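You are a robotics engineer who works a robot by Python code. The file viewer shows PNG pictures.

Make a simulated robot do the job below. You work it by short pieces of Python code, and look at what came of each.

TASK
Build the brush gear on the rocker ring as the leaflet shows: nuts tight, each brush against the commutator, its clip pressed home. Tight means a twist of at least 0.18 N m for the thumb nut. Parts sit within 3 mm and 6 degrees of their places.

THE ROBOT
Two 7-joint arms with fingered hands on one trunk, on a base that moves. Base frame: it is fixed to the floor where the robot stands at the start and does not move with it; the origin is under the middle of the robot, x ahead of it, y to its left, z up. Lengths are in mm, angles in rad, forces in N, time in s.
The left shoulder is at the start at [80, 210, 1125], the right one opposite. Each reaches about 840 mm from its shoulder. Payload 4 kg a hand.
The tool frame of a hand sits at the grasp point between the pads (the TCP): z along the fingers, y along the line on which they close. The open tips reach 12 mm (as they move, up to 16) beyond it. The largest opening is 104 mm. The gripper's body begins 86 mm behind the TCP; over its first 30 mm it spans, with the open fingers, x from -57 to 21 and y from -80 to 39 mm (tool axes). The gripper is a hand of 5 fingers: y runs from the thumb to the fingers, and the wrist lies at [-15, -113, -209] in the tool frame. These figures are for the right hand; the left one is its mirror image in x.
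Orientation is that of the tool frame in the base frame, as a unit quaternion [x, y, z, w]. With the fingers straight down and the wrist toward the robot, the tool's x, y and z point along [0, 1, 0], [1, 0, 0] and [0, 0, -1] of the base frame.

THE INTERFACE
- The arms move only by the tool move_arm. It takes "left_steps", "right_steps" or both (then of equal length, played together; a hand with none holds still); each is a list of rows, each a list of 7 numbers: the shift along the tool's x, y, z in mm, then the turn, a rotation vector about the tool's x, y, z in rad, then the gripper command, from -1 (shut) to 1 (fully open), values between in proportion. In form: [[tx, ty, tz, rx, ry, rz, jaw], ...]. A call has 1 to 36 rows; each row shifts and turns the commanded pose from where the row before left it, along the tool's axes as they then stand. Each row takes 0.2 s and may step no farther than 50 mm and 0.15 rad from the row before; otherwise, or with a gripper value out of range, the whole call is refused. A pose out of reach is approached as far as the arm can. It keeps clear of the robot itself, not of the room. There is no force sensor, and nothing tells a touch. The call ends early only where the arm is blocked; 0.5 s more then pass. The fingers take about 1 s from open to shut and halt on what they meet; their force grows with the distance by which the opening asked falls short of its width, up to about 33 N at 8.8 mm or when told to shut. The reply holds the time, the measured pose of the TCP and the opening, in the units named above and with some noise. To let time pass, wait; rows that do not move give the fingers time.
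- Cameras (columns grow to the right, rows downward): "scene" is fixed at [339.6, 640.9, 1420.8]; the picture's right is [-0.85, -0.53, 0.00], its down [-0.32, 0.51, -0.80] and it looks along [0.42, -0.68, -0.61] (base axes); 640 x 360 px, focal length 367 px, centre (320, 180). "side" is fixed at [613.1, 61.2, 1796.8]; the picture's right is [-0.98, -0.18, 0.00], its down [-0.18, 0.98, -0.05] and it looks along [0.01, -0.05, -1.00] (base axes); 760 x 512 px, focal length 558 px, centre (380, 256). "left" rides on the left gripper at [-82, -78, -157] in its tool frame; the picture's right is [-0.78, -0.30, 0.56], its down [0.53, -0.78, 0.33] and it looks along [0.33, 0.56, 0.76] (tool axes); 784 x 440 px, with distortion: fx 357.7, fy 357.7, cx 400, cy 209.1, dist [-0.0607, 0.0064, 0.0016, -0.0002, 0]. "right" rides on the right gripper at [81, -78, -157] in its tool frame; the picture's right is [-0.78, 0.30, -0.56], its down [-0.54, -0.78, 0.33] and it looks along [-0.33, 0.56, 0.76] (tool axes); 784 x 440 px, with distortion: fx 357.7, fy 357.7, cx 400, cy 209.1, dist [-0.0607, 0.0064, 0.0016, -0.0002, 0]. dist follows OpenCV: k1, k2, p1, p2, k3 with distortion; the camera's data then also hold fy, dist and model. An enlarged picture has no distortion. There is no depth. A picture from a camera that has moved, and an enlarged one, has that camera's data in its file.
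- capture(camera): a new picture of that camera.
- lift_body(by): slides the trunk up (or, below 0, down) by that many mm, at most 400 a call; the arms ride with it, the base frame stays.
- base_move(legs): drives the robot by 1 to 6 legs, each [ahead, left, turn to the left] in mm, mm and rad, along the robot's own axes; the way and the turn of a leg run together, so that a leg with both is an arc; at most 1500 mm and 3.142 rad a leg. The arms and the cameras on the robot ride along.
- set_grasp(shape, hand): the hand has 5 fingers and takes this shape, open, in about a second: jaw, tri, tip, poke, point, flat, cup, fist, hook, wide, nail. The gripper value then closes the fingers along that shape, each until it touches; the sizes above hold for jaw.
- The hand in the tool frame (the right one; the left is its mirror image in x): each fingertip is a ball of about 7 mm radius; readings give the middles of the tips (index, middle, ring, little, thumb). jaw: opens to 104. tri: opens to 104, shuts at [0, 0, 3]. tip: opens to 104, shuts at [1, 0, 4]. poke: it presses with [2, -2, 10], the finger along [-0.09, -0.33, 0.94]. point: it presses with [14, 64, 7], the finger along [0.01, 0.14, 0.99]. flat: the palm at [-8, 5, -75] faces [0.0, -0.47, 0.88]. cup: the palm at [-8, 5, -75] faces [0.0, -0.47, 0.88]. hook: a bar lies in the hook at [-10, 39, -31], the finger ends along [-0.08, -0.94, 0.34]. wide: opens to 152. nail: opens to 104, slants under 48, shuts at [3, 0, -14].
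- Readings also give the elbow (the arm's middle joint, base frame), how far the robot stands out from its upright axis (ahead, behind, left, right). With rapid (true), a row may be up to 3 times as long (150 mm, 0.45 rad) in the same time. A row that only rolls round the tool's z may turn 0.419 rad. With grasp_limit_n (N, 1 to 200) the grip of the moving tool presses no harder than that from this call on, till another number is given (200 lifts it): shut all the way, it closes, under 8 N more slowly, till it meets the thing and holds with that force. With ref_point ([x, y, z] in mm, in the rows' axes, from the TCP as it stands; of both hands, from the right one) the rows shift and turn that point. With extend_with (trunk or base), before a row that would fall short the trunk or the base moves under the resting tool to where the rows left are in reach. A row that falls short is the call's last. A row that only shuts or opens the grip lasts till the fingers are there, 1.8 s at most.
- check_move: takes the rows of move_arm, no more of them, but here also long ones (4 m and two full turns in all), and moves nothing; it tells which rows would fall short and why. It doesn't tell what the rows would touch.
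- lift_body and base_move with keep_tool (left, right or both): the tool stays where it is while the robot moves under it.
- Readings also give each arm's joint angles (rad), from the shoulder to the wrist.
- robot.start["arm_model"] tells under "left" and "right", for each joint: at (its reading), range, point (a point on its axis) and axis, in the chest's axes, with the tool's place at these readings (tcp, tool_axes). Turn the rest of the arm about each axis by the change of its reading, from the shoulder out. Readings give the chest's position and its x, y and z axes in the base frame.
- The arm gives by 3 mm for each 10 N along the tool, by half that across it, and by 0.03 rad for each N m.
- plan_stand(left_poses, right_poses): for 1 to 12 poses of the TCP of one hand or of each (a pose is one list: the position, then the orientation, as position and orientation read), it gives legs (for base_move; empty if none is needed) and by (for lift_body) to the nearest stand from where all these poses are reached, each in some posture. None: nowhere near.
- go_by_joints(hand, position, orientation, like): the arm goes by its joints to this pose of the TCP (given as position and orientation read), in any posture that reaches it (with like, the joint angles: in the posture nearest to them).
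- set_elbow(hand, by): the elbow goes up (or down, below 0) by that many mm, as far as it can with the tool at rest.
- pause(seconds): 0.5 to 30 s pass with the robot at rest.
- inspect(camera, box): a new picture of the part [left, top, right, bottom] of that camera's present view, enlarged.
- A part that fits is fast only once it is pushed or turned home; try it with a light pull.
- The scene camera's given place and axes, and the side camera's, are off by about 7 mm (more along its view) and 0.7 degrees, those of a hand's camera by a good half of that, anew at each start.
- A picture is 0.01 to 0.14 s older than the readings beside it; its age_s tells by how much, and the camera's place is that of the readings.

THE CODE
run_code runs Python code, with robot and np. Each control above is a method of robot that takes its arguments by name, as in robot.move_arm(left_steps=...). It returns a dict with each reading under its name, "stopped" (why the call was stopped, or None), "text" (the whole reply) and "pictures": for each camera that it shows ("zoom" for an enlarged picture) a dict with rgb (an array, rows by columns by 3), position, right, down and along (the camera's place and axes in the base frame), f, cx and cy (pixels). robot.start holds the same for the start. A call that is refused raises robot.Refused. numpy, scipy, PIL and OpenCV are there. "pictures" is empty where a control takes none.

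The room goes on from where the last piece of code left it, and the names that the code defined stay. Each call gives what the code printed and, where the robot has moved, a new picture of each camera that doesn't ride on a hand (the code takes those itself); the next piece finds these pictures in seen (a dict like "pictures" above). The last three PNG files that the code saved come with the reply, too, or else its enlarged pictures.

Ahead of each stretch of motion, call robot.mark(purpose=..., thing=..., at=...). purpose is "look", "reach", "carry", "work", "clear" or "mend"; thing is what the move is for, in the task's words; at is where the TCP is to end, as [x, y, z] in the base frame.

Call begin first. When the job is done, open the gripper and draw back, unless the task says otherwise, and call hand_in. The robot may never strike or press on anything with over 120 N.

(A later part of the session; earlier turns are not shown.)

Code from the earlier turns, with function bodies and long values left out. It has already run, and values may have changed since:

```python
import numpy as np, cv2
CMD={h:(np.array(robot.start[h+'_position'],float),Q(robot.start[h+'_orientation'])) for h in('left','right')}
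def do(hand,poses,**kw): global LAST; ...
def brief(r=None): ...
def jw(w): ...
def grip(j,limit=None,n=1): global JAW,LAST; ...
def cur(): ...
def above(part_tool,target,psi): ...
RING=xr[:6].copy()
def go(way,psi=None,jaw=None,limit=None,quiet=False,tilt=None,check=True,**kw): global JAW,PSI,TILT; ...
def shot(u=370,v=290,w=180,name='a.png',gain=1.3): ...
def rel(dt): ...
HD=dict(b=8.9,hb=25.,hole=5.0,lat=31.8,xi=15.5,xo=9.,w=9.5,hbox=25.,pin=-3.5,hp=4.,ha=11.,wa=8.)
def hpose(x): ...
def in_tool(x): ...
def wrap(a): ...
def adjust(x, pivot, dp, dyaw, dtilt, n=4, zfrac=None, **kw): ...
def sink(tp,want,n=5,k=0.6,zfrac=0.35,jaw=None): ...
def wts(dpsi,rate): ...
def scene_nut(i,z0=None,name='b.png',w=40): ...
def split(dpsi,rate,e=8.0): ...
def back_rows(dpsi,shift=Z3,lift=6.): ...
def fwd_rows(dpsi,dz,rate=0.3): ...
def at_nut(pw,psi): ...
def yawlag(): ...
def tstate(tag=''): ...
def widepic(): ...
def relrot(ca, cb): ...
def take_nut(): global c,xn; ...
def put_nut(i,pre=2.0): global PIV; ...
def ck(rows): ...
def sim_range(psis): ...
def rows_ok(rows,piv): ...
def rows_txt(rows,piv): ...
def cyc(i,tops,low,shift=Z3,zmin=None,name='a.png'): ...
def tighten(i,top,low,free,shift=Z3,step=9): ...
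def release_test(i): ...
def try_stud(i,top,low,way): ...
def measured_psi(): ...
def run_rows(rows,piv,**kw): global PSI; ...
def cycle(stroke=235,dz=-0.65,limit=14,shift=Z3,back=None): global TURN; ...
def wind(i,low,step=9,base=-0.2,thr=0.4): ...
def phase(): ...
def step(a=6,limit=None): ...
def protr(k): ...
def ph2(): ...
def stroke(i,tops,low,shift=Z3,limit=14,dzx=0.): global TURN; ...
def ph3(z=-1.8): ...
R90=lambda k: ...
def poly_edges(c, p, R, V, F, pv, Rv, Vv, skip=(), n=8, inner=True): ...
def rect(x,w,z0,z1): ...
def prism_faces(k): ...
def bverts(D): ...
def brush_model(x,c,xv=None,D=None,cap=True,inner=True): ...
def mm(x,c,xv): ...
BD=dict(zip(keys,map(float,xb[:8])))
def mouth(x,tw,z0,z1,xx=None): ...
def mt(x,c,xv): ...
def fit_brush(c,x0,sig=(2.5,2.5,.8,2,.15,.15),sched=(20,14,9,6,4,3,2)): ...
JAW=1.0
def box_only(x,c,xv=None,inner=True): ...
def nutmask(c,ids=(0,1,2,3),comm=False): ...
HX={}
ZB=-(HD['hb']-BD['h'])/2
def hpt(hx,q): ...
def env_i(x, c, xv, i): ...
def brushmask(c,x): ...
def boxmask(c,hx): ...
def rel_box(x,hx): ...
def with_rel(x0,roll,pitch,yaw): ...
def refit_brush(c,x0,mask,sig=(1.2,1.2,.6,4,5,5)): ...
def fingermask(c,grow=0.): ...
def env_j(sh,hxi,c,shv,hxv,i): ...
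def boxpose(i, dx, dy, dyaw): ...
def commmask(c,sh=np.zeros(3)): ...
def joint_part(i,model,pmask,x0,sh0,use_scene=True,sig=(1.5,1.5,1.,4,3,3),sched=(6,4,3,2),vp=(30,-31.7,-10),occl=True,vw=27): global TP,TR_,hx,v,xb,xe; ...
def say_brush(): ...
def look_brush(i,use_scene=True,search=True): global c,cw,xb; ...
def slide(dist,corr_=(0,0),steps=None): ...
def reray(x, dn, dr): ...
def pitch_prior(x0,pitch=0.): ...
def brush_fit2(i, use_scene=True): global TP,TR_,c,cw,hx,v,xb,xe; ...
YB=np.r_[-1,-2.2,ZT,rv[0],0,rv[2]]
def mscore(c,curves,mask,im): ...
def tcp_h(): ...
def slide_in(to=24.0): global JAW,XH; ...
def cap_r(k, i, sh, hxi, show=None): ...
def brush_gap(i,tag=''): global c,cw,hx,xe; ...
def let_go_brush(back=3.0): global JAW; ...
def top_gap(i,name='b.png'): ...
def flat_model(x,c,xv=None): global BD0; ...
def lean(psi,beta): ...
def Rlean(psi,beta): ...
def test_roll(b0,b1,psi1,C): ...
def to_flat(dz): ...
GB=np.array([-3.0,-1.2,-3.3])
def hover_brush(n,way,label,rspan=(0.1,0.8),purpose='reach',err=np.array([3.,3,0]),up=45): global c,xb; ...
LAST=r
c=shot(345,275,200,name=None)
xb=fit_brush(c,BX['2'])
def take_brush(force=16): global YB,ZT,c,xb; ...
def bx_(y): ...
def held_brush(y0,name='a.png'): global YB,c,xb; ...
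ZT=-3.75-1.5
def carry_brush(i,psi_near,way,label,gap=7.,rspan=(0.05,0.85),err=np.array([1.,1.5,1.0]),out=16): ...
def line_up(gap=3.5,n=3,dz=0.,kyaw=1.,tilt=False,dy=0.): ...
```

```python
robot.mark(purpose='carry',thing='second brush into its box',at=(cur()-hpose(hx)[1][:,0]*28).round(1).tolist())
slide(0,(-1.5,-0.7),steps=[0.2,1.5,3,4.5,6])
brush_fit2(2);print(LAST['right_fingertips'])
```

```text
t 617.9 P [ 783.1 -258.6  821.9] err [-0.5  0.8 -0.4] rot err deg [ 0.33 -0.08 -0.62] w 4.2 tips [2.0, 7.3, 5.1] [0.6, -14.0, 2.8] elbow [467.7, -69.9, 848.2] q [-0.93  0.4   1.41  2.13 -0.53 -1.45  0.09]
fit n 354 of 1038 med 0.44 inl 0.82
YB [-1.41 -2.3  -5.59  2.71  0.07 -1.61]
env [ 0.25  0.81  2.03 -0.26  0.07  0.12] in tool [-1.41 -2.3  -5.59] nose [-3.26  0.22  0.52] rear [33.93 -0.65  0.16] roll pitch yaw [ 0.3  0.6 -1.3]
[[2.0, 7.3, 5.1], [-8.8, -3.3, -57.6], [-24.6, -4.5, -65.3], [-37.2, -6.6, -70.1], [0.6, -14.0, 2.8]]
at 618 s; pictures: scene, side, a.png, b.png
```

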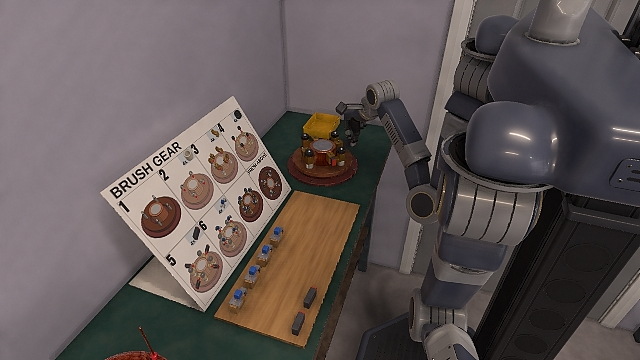

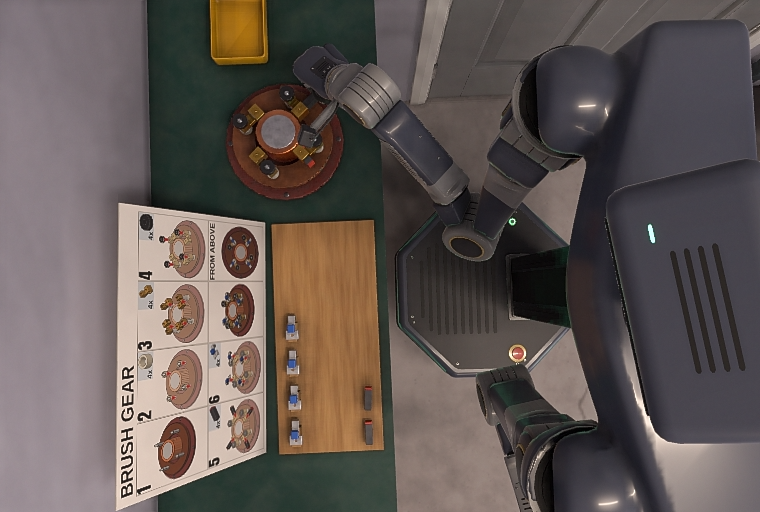

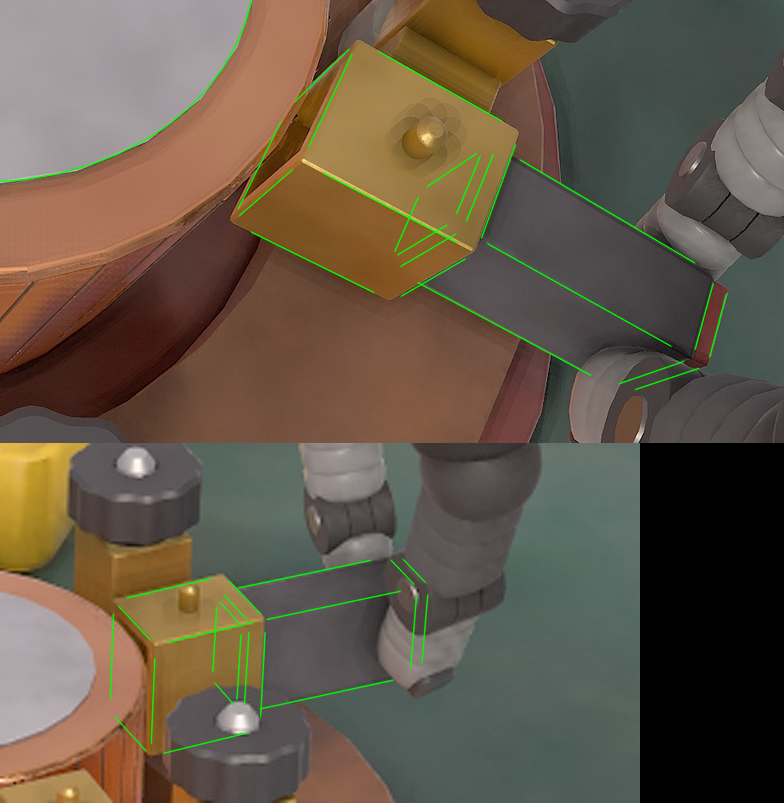

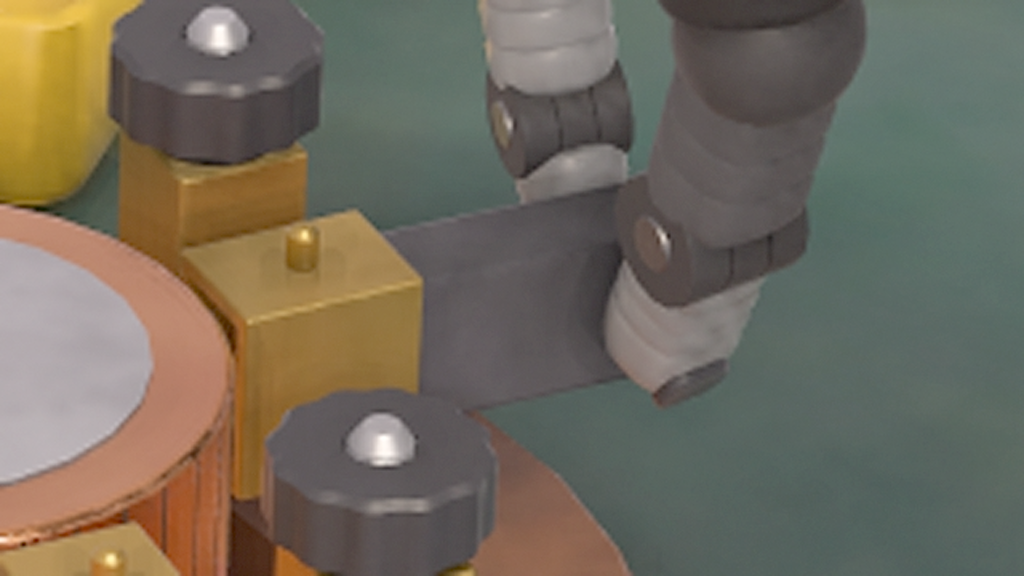

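```python
def push_home(i,label,over=2.0):
    fr,bk,ang=rel_box(xb,hx);Rh=hpose(hx)[1];r=np.linalg.norm((xb[:3]-RING[:3]-xe[:3])[:2]);dist=r-76.4+over;R=CMD['right'][1];p0=cur();print('to go',dist)
    robot.mark(purpose='work',thing='push '+label+' against the commutator',at=(p0-Rh[:,0]*dist).round(1).tolist())
    ss=np.array([0.12,0.3,0.5,0.68,0.82,0.92,1.0])
    do('right',[(p0+Rh@[-dist*s,-bk[1]*min(1,s*2),-bk[2]*min(1,s*2)*0.5],R,-1) for s in ss]);brief();return brush_gap(i)
push_home(2,'second brush')
```

```text
to go 25.586553839688165
t 619.6 P [ 796.9 -239.7  823.8] err [-1.4 -1.3  1.6] rot err deg [ 0.23  0.12 -0.99] w 4.5 tips [2.4, 7.9, 4.0] [0.6, -14.0, 2.8] elbow [474.7, -55.0, 851.4] q [-0.93  0.45  1.35  2.09 -0.62 -1.44  0.14]
fit n 303 of 780 med 0.43 inl 0.88
 env [-0.94  0.12  0.61 -0.6   0.04 -0.32] cap from/to radius, joint in box [78.19 80.74 21.  ] gap 2.83 tcp_h [ 18.9 -28.4  -7.2] [2.4, 7.9, 4.0] [0.6, -14.0, 2.8]
at 620 s; pictures: scene, side, a.png, b.png
```

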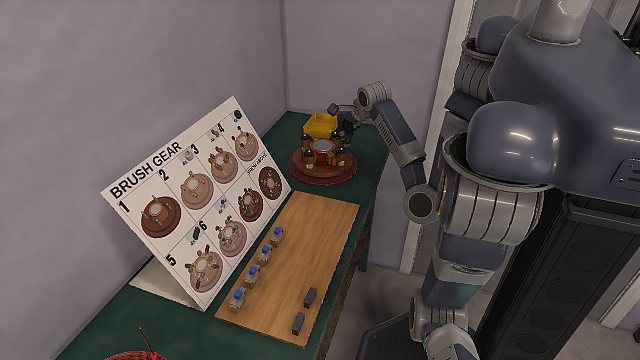

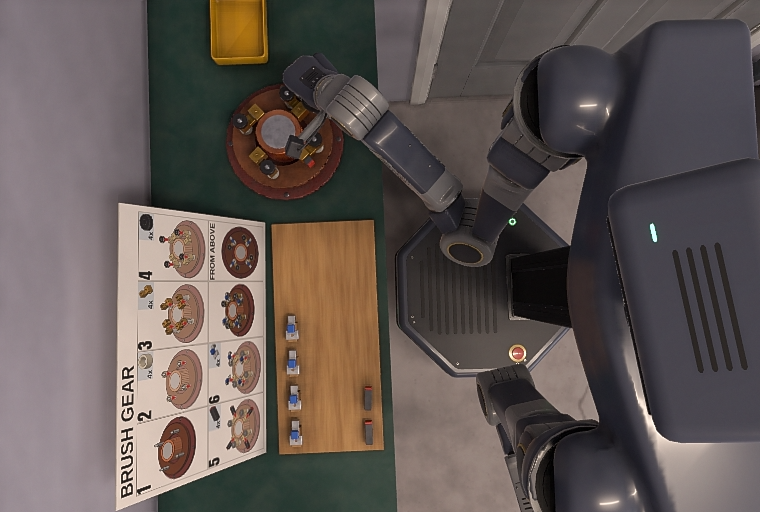

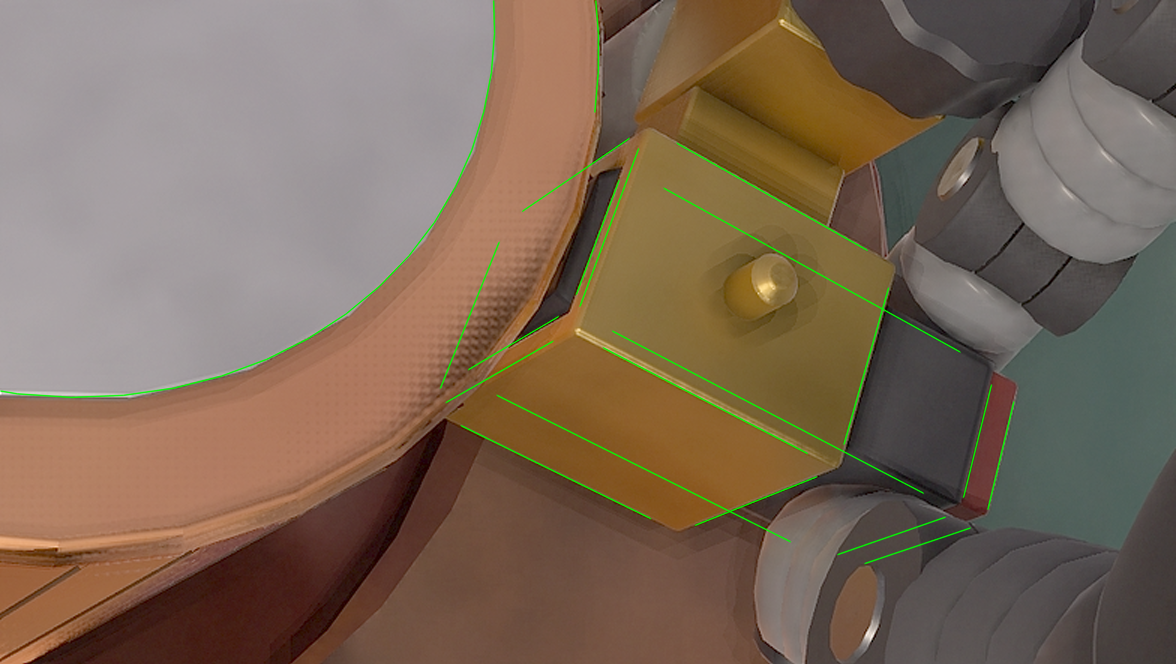

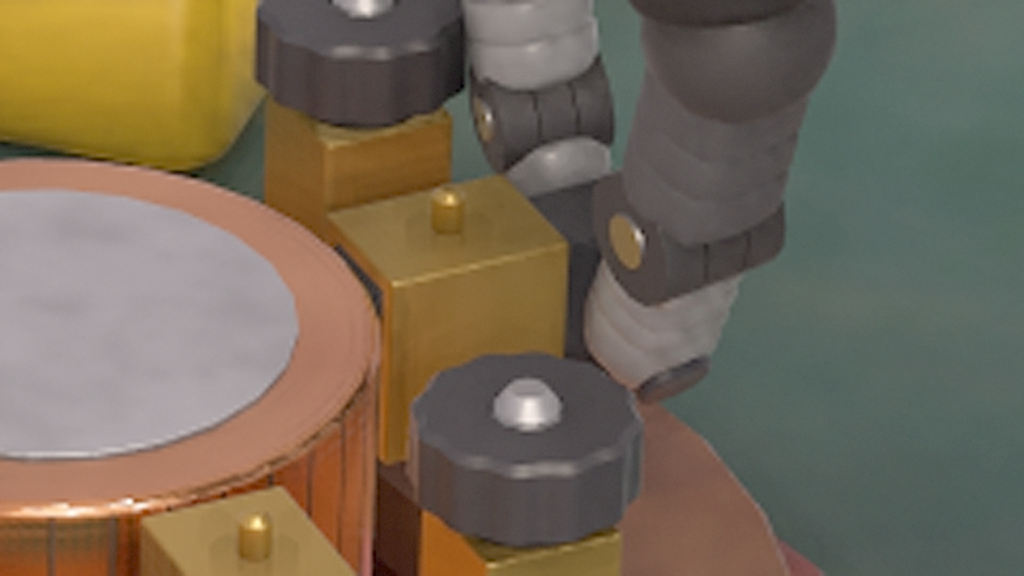

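```python
slide(0,(-0.4,-0.3),steps=[1.3,2.8])
brush_gap(2)
```

```text
t 620.2 P [ 796.5 -237.6  823.8] err [-3.  -1.7  1.9] rot err deg [ 0.24 -0.14 -1.24] w 4.5 tips [2.4, 7.9, 4.0] [0.6, -14.0, 2.8] elbow [473.5, -53.4, 853.0] q [-0.94  0.44  1.35  2.09 -0.63 -1.44  0.16]
fit n 302 of 780 med 0.42 inl 0.86
 env [ 0.08  0.05  0.97 -0.62  0.13 -0.19] cap from/to radius, joint in box [77.47 80.02 20.35] gap 2.11 tcp_h [ 18.2 -29.1  -7.3] [2.4, 7.9, 4.0] [0.6, -14.0, 2.8]
at 620 s; pictures: scene, side, a.png, b.png
```

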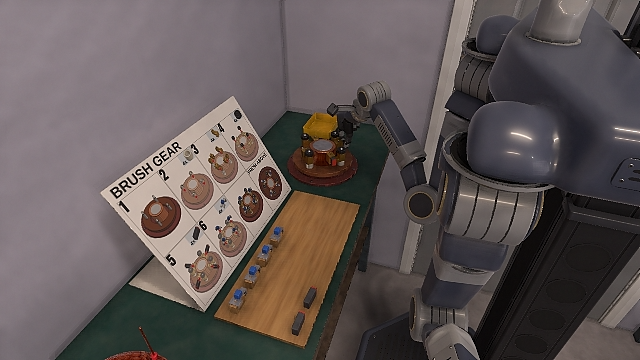

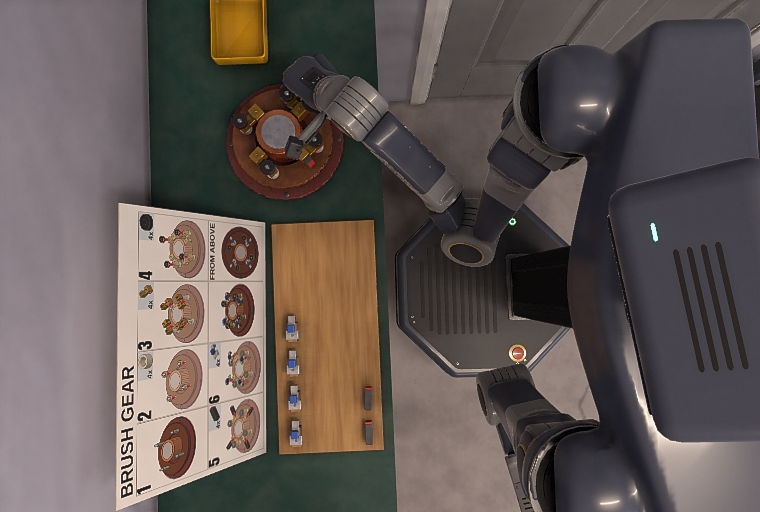

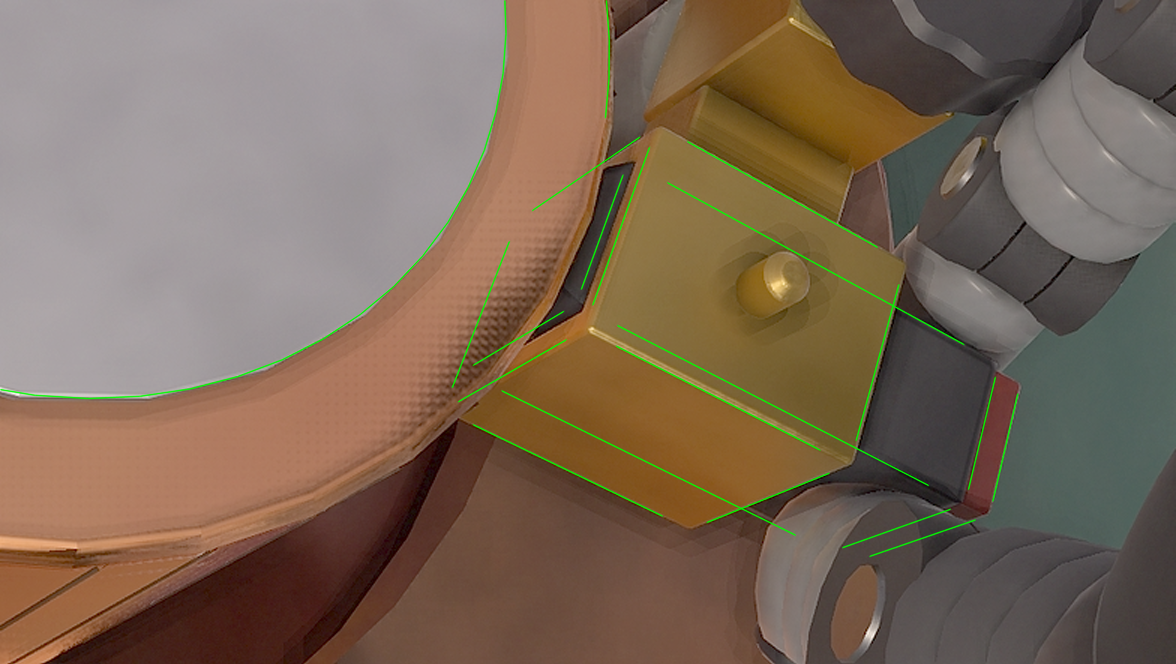

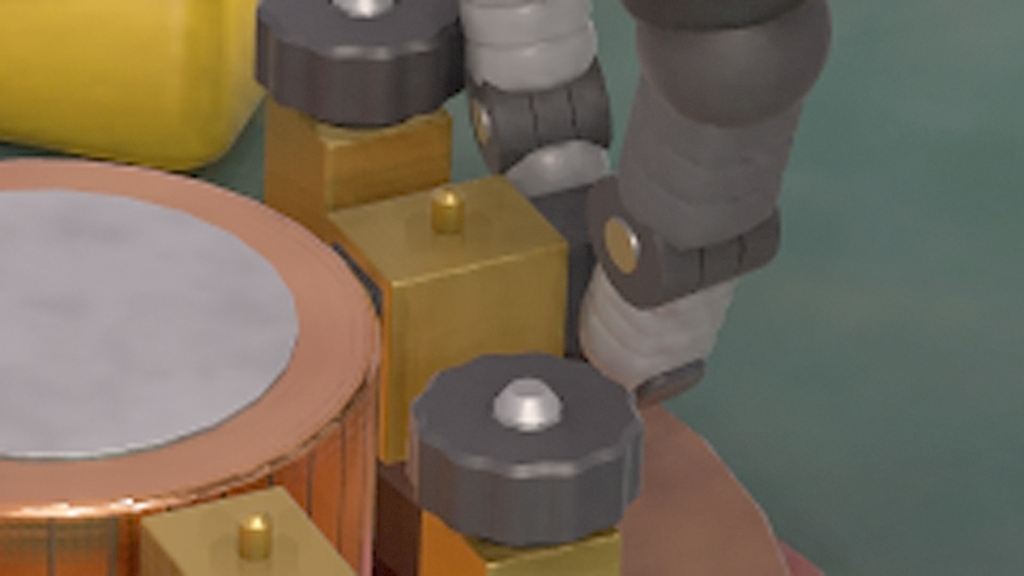

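```python
def tip_push(i,relieve=4.0,label='brush'):
    global JAW
    Rh=hpose(hx)[1];o=Rh[:,0];R=CMD['right'][1];th=tcp_h();p=cur()+o*relieve;r=cap_r(c,i,xe[:3],hx);end=r[2]+BD['cap'];home=end-(r[0]-76.4)
    side=Rh[:,1]*(-31.3-th[1]);q=p+o*(end+12-th[0])+side;fin=p+o*(home+8.3-3.0-th[0])+side
    robot.mark(purpose='work',thing='push '+label+' against the commutator',at=fin.round(1).tolist())
    do('right',[(p,R,-1),(p,R,jw(21)),((p+q)/2-side/2,R,jw(21)),(q,R,jw(21)),(q,R,-1),(q+(fin-q)*0.45,R,-1),(q+(fin-q)*0.8,R,-1),(fin,R,-1)],grasp_limit_n=15);JAW=-1;brief()
    return brush_gap(i)
tip_push(2,label='second brush')
```

```text
t 623.9 P [ 789.6 -245.6  821.5] err [-0.8 -0.2 -0.4] rot err deg [ 0.18 -0.03 -0.88] w 0.0 tips [2.0, 3.4, 3.6] [-1.4, -5.1, 1.7] elbow [468.3, -60.2, 847.8] q [-0.96  0.42  1.39  2.11 -0.59 -1.44  0.13]
fit n 311 of 780 med 0.42 inl 0.88
 env [-1.36 -0.36  1.43 -0.37  0.12  0.22] cap from/to radius, joint in box [76.25 78.97 18.85] gap 0.89 tcp_h [ 27.9 -31.   -8.7] [2.0, 3.4, 3.6] [-1.4, -5.1, 1.7]
at 624 s; pictures: scene, side, a.png, b.png
```

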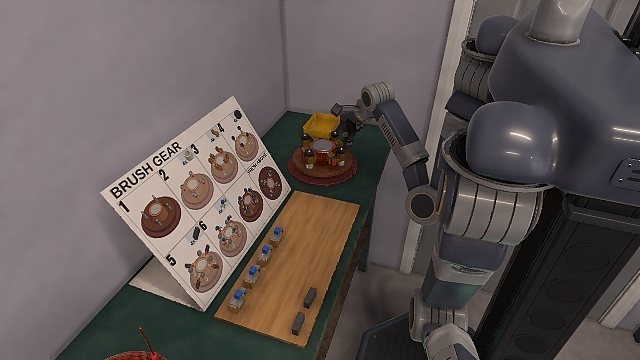

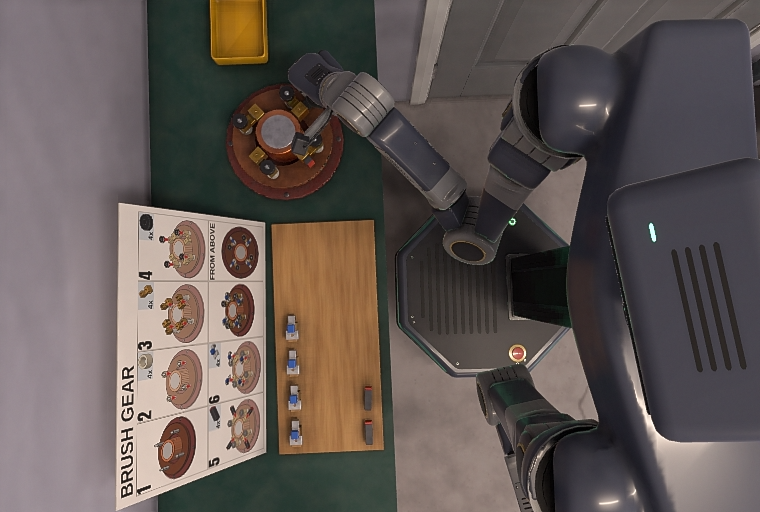

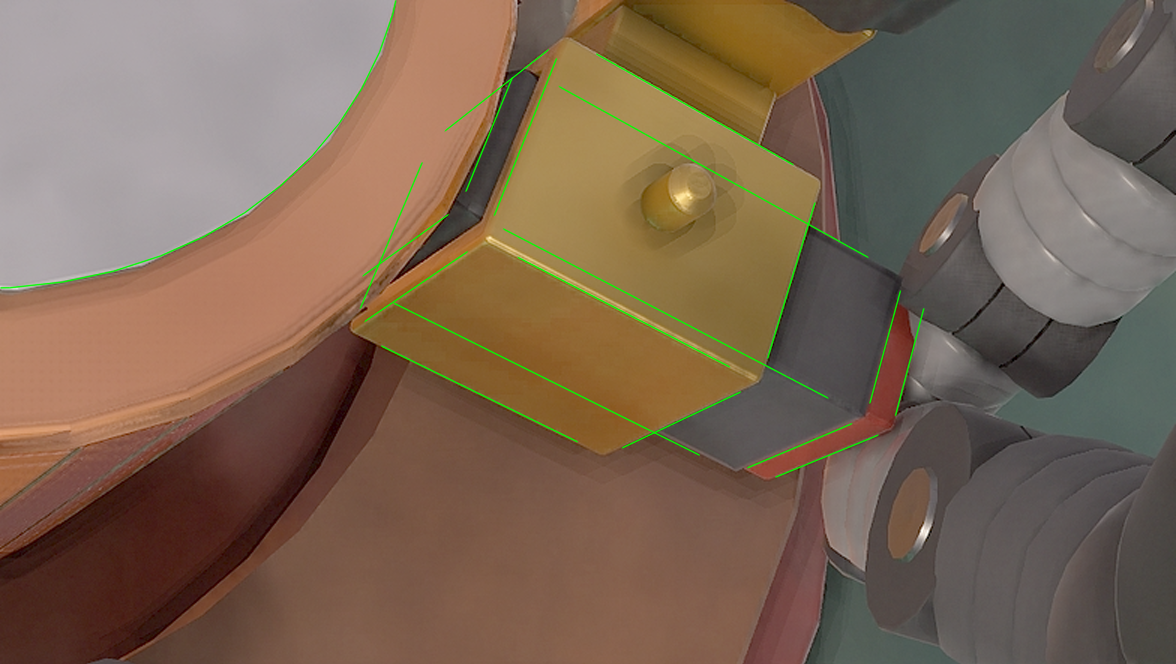

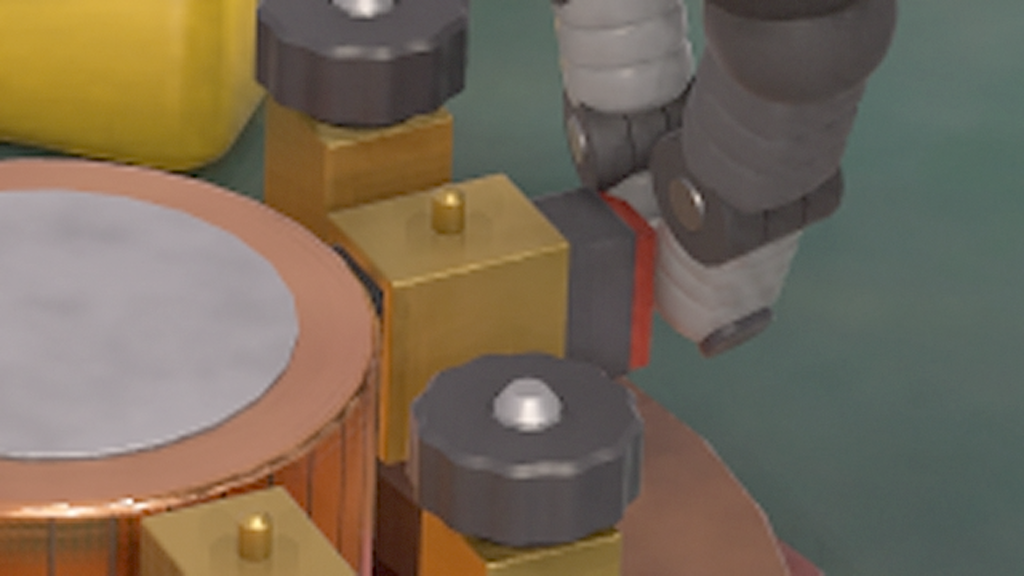

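```python
o=hpose(hx)[1][:,0]
hover_brush('3',[cur()+o*10+[0,0,2],cur()+o*16+[0,0,55],(705,-60,885)],'third brush',rspan=(0.15,0.8),err=np.array([4.,3,0]))
top_gap(2)
```

```text
t 628.4 P [600.8 248.8 810. ] err [4.9 4.1 2.9] rot err deg [ 0.15  0.17 -0.86] w 31.4 tips [0.1, 22.0, 3.9] [0.0, -23.3, 3.0] elbow [384.4, -24.4, 872.8] q [-1.64  0.63  0.6   1.51 -0.92 -1.64  0.89]
fit n 103 of 113 med 0.25 inl 0.92
brush [599.97 246.24 785.85 -81.08   0.02   0.02] in tool [-3.29 -2.29 23.34] yaw-psi -0.38
top camera: cap radius [76.36 79.46 18.6 ]
at 628 s; pictures: scene, side, a.png, b.png
```

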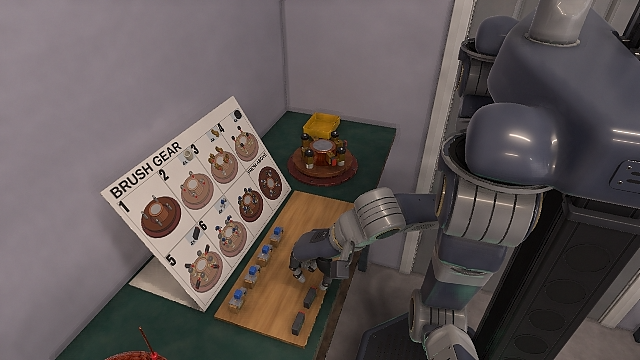

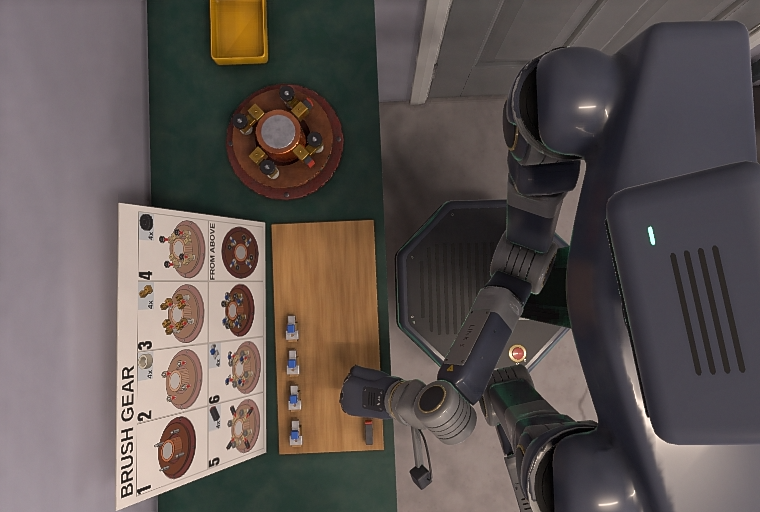

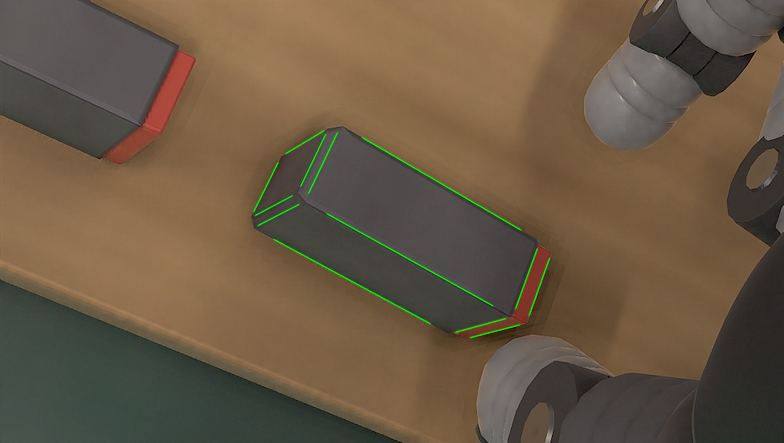

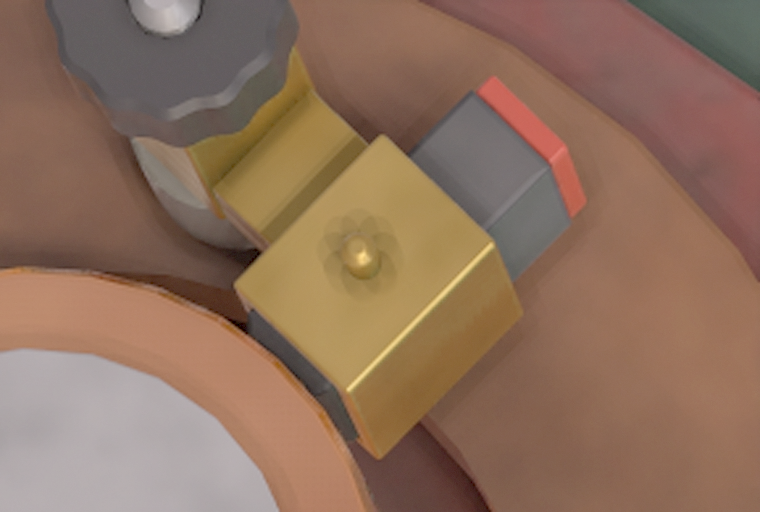

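```python
def take_brush(force=14):
    global c,xb,YB,ZT
    sink(in_tool(xb)[0],GB+[0,0,-0.3],k=0.0,n=5)
    c=shot(360,280,180,name=None);xb=fit_brush(c,np.r_[xb[:2],786,xb[3:]],sched=(14,9,6,4,3,2));tp=in_tool(xb)[0]
    if not(-5.0<tp[0]<-2.2) or not(-4.6<tp[2]<-2.4) or abs(tp[1]-GB[1])>3:
        go([rel(tp-GB)],minn=2);c=shot(360,280,180,name=None);xb=fit_brush(c,np.r_[xb[:2],786,xb[3:]],sched=(14,9,6,4,3,2));tp=in_tool(xb)[0]
    grip(-1,force,4);ZT=tp[2]-1.7
    held_brush(np.array([tp[0]+0.9,-2,ZT,1.5,0,-2]))
    assert 4<LAST['right_width']<13
take_brush()
```

```text
t 629.8 P [600.7 247.9 782.7] err [5.8 3.7 2.5] rot err deg [ 0.15  0.17 -0.86] w 31.4 tips [0.1, 22.0, 3.9] [0.0, -23.3, 3.0] elbow [396.3, -37.9, 862.3] q [-1.6   0.56  0.53  1.48 -0.85 -1.61  0.96]
fit n 110 of 113 med 0.25 inl 0.97
brush [599.53 244.95 785.96 -81.23   0.03  -0.  ] in tool [-2.64 -1.5  -2.9 ] yaw-psi -0.53
grip w 8.0 [[1.4, 9.3, 3.7], [-9.1, -3.3, -58.1], [0.5, -11.1, 2.5]] None
fit n 74 of 113 med 0.37 inl 0.85
held [-2.23 -1.04 -4.31  1.52 -0.   -4.07]
at 632 s; pictures: scene, side, a.png
```

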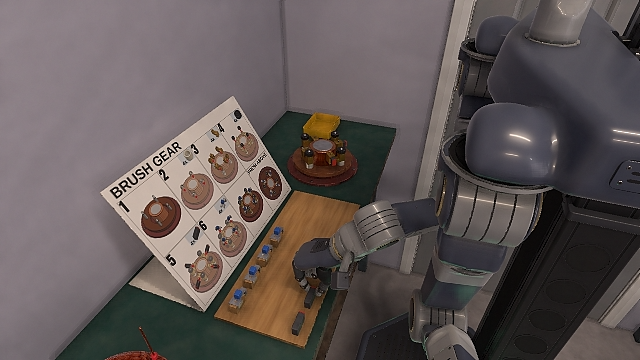

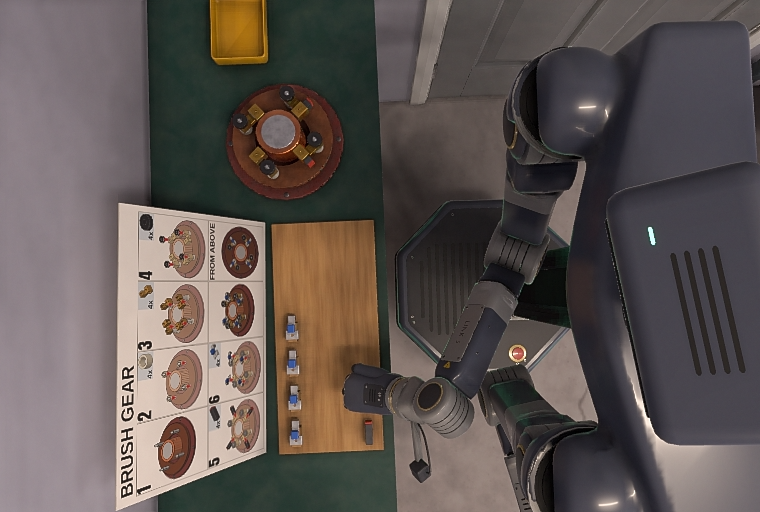

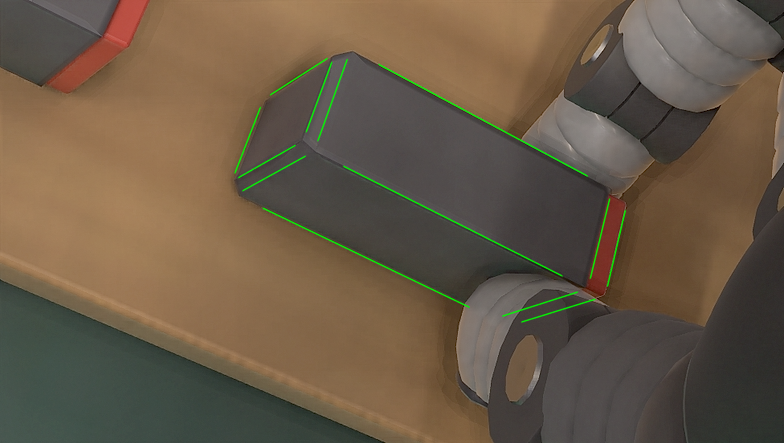

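```python
def carry_brush(i,psi_near,way,label,gap=6.,rspan=(0.05,0.85),err=np.array([0.7,1.5,0.7]),out=16):
    YB[5]=-4.;YB[1]=-1.8
    psi=psi_near+wrap(HX[i][3]+90+YB[5]-psi_near)
    f=lambda g,dz=0:above(YB[:3],hpt(HX[i],[HD['xo']-1+g+BD['L'],-HD['lat'],ZB+dz]),psi)-err
    robot.mark(purpose='carry',thing=label+' into its box',at=f(-27).round(1).tolist())
    go([cur()+[0,0,14]],minn=3,quiet=True);assert LAST['right_width']>2.5 and LAST['right_fingertips'][0][1]-LAST['right_fingertips'][4][1]>17,'dropped'
    go(way+[f(gap+out,55),f(gap+out*0.7,4)],psi,rspan=rspan,step=36,quiet=True)
    assert LAST['right_fingertips'][0][1]-LAST['right_fingertips'][4][1]>17,'dropped'
    go([f(gap)],minn=3,limit=9)
    r=brush_fit2(i);print(LAST['right_fingertips']);return r
carry_brush(1,52,[cur()+[0,-5,60],(770,-50,890)],'third brush')
```

```text
t 639.4 P [ 928.  -231.6  821.8] err [ 3.   0.3 -0.2] rot err deg [ 0.04  0.11 -0.59] w 7.9 tips [0.8, 10.3, 4.8] [1.5, -11.6, 2.9] elbow [658.9, -139.2, 920.8] q [ 0.1   0.87  0.8   1.26  0.06 -1.83 -1.39]
fit n 358 of 1036 med 0.4 inl 0.87
YB [-1.69 -0.97 -4.33  1.35 -0.1   0.27]
env [ 0.5  -0.06  0.84 -0.35 -0.    0.14] in tool [-1.69 -0.97 -4.33] nose [ 5.82  2.43 -1.86] rear [42.88 -0.87 -1.94] roll pitch yaw [-1.4  0.2 -5.1]
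[[0.8, 10.3, 4.8], [-9.4, -1.6, -57.6], [-24.8, -4.5, -66.9], [-37.2, -6.0, -70.1], [1.5, -11.6, 2.9]]
at 639 s; pictures: scene, side, a.png, b.png
```

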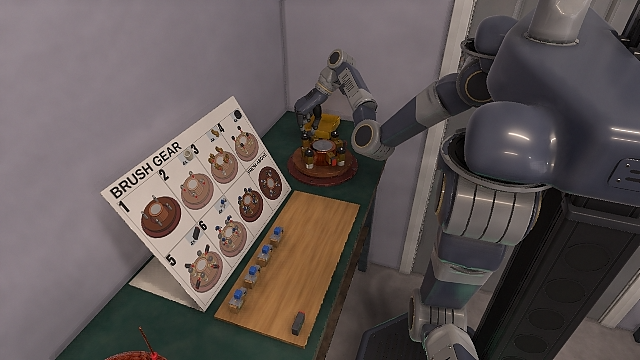

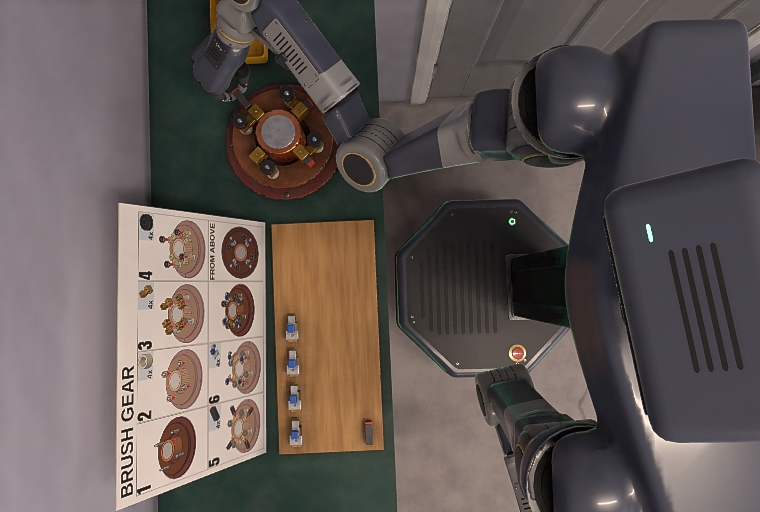

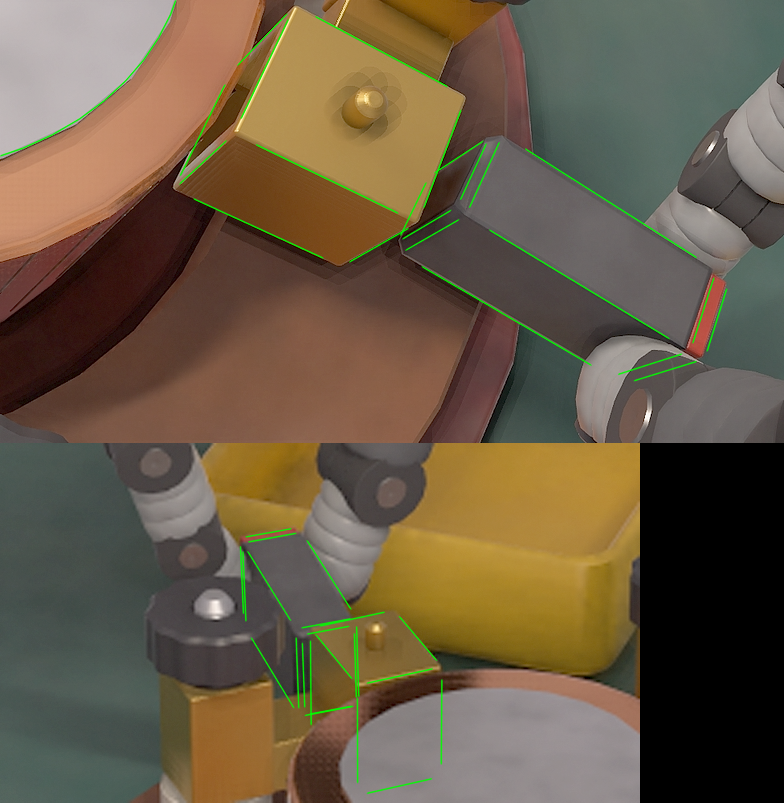

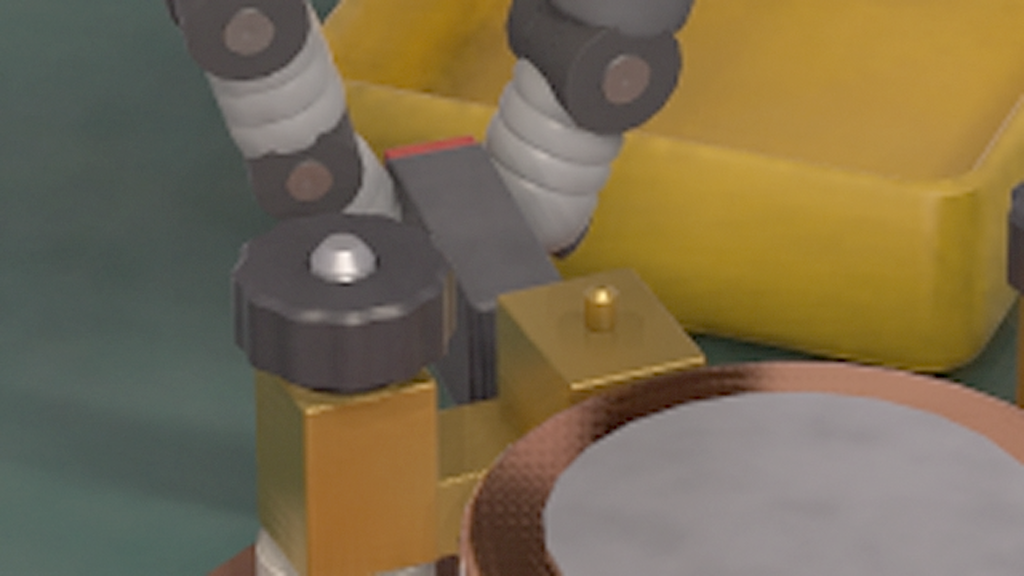

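```python
line_up(3.0,n=3,kyaw=0.7,dz=-0.4)
brush_fit2(1);print(LAST['right_fingertips'])
```

```text
t 640.4 P [ 924.1 -230.5  823.6] err [ 1.5 -0.   0.1] rot err deg [ 0.26 -0.32 -0.74] w 7.5 tips [0.4, 8.0, 4.0] [0.8, -12.8, 3.0] elbow [662.0, -143.6, 921.9] q [ 0.12  0.88  0.78  1.25  0.07 -1.87 -1.43]
fit n 356 of 1068 med 0.44 inl 0.8
YB [-1.81 -0.81 -3.69  1.43 -0.09 -0.48]
env [ 0.95 -1.45  0.34 -0.42  0.    0.19] in tool [-1.81 -0.81 -3.69] nose [ 3.34 -0.45 -0.28] rear [40.53 -1.06 -0.22] roll pitch yaw [-1.2 -0.1 -0.9]
[[0.4, 8.0, 4.0], [-9.4, -1.6, -57.6], [-24.8, -4.5, -66.9], [-37.2, -6.0, -70.1], [0.8, -12.8, 3.0]]
at 640 s; pictures: scene, side, a.png, b.png
```

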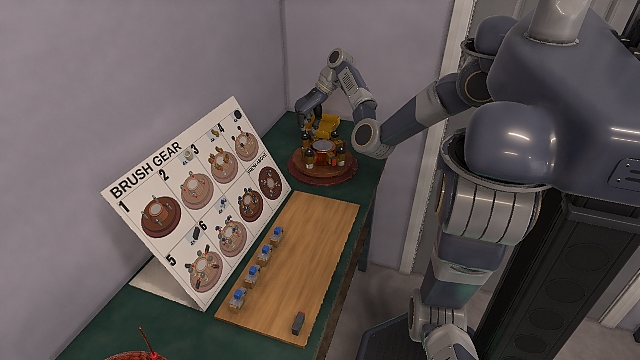

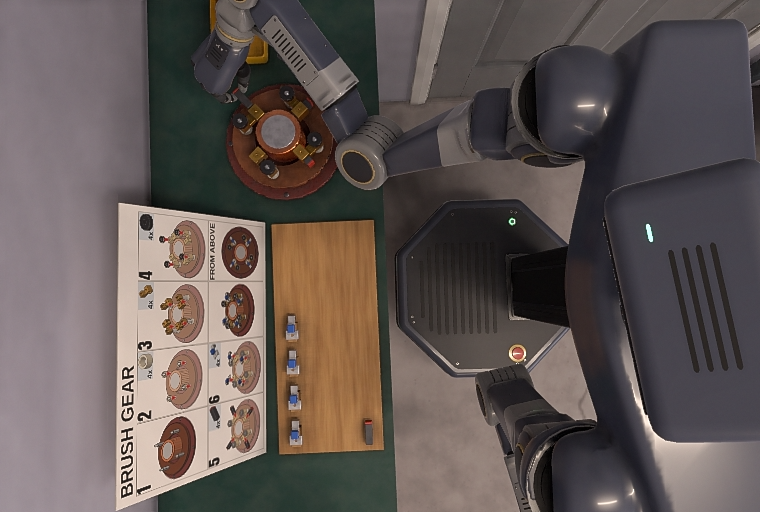

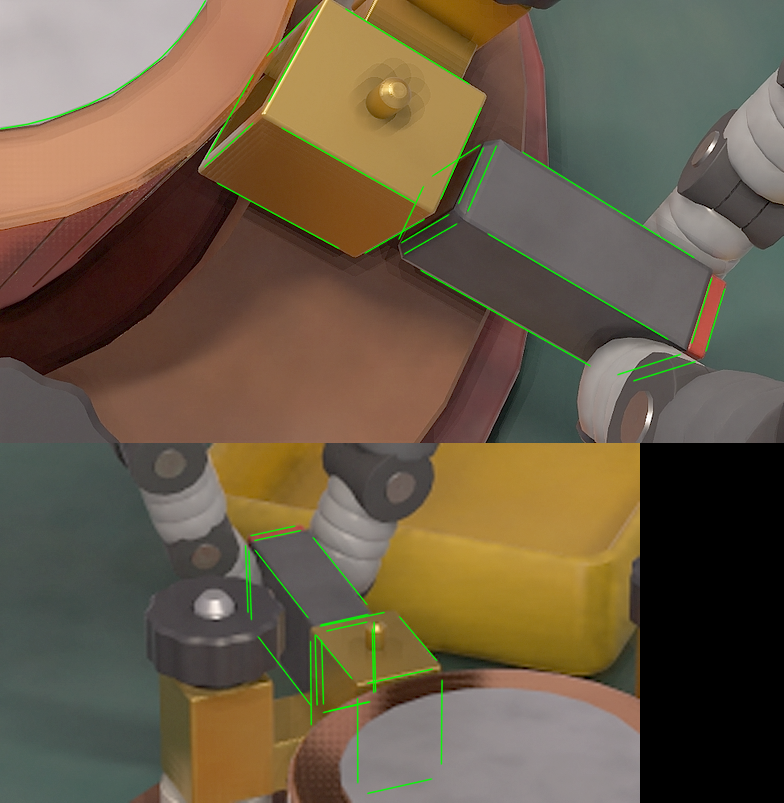

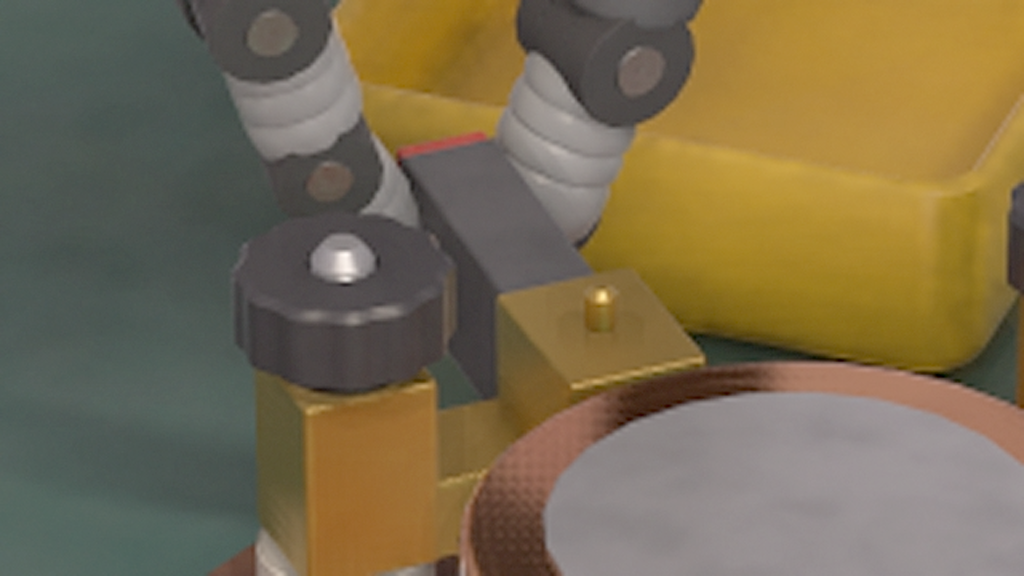

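```python
slide(0,(0.3,0.1),steps=[1.2,2.8,4.4,6,7.6])
brush_fit2(1);print(LAST['right_fingertips'])
```

```text
t 641.7 P [ 919.  -225.5  823.7] err [2.5 0.5 0.1] rot err deg [ 0.26 -0.32 -0.74] w 7.6 tips [0.4, 8.0, 4.0] [0.8, -12.8, 3.0] elbow [655.0, -139.3, 919.2] q [ 0.1   0.86  0.79  1.28  0.08 -1.88 -1.42]
fit n 328 of 1020 med 0.45 inl 0.78
YB [-1.4  -1.02 -4.05  1.17 -0.06  0.01]
env [ 1.78 -0.22  0.12 -0.38  0.05  0.11] in tool [-1.4  -1.02 -4.05] nose [-4.34 -0.41  0.53] rear [32.85 -1.36  0.63] roll pitch yaw [-0.9 -0.1 -1.5]
[[0.4, 8.0, 4.0], [-9.4, -1.6, -57.6], [-24.8, -4.5, -66.9], [-37.2, -6.0, -70.1], [0.8, -12.8, 3.0]]
at 642 s; pictures: scene, side, a.png, b.png
```

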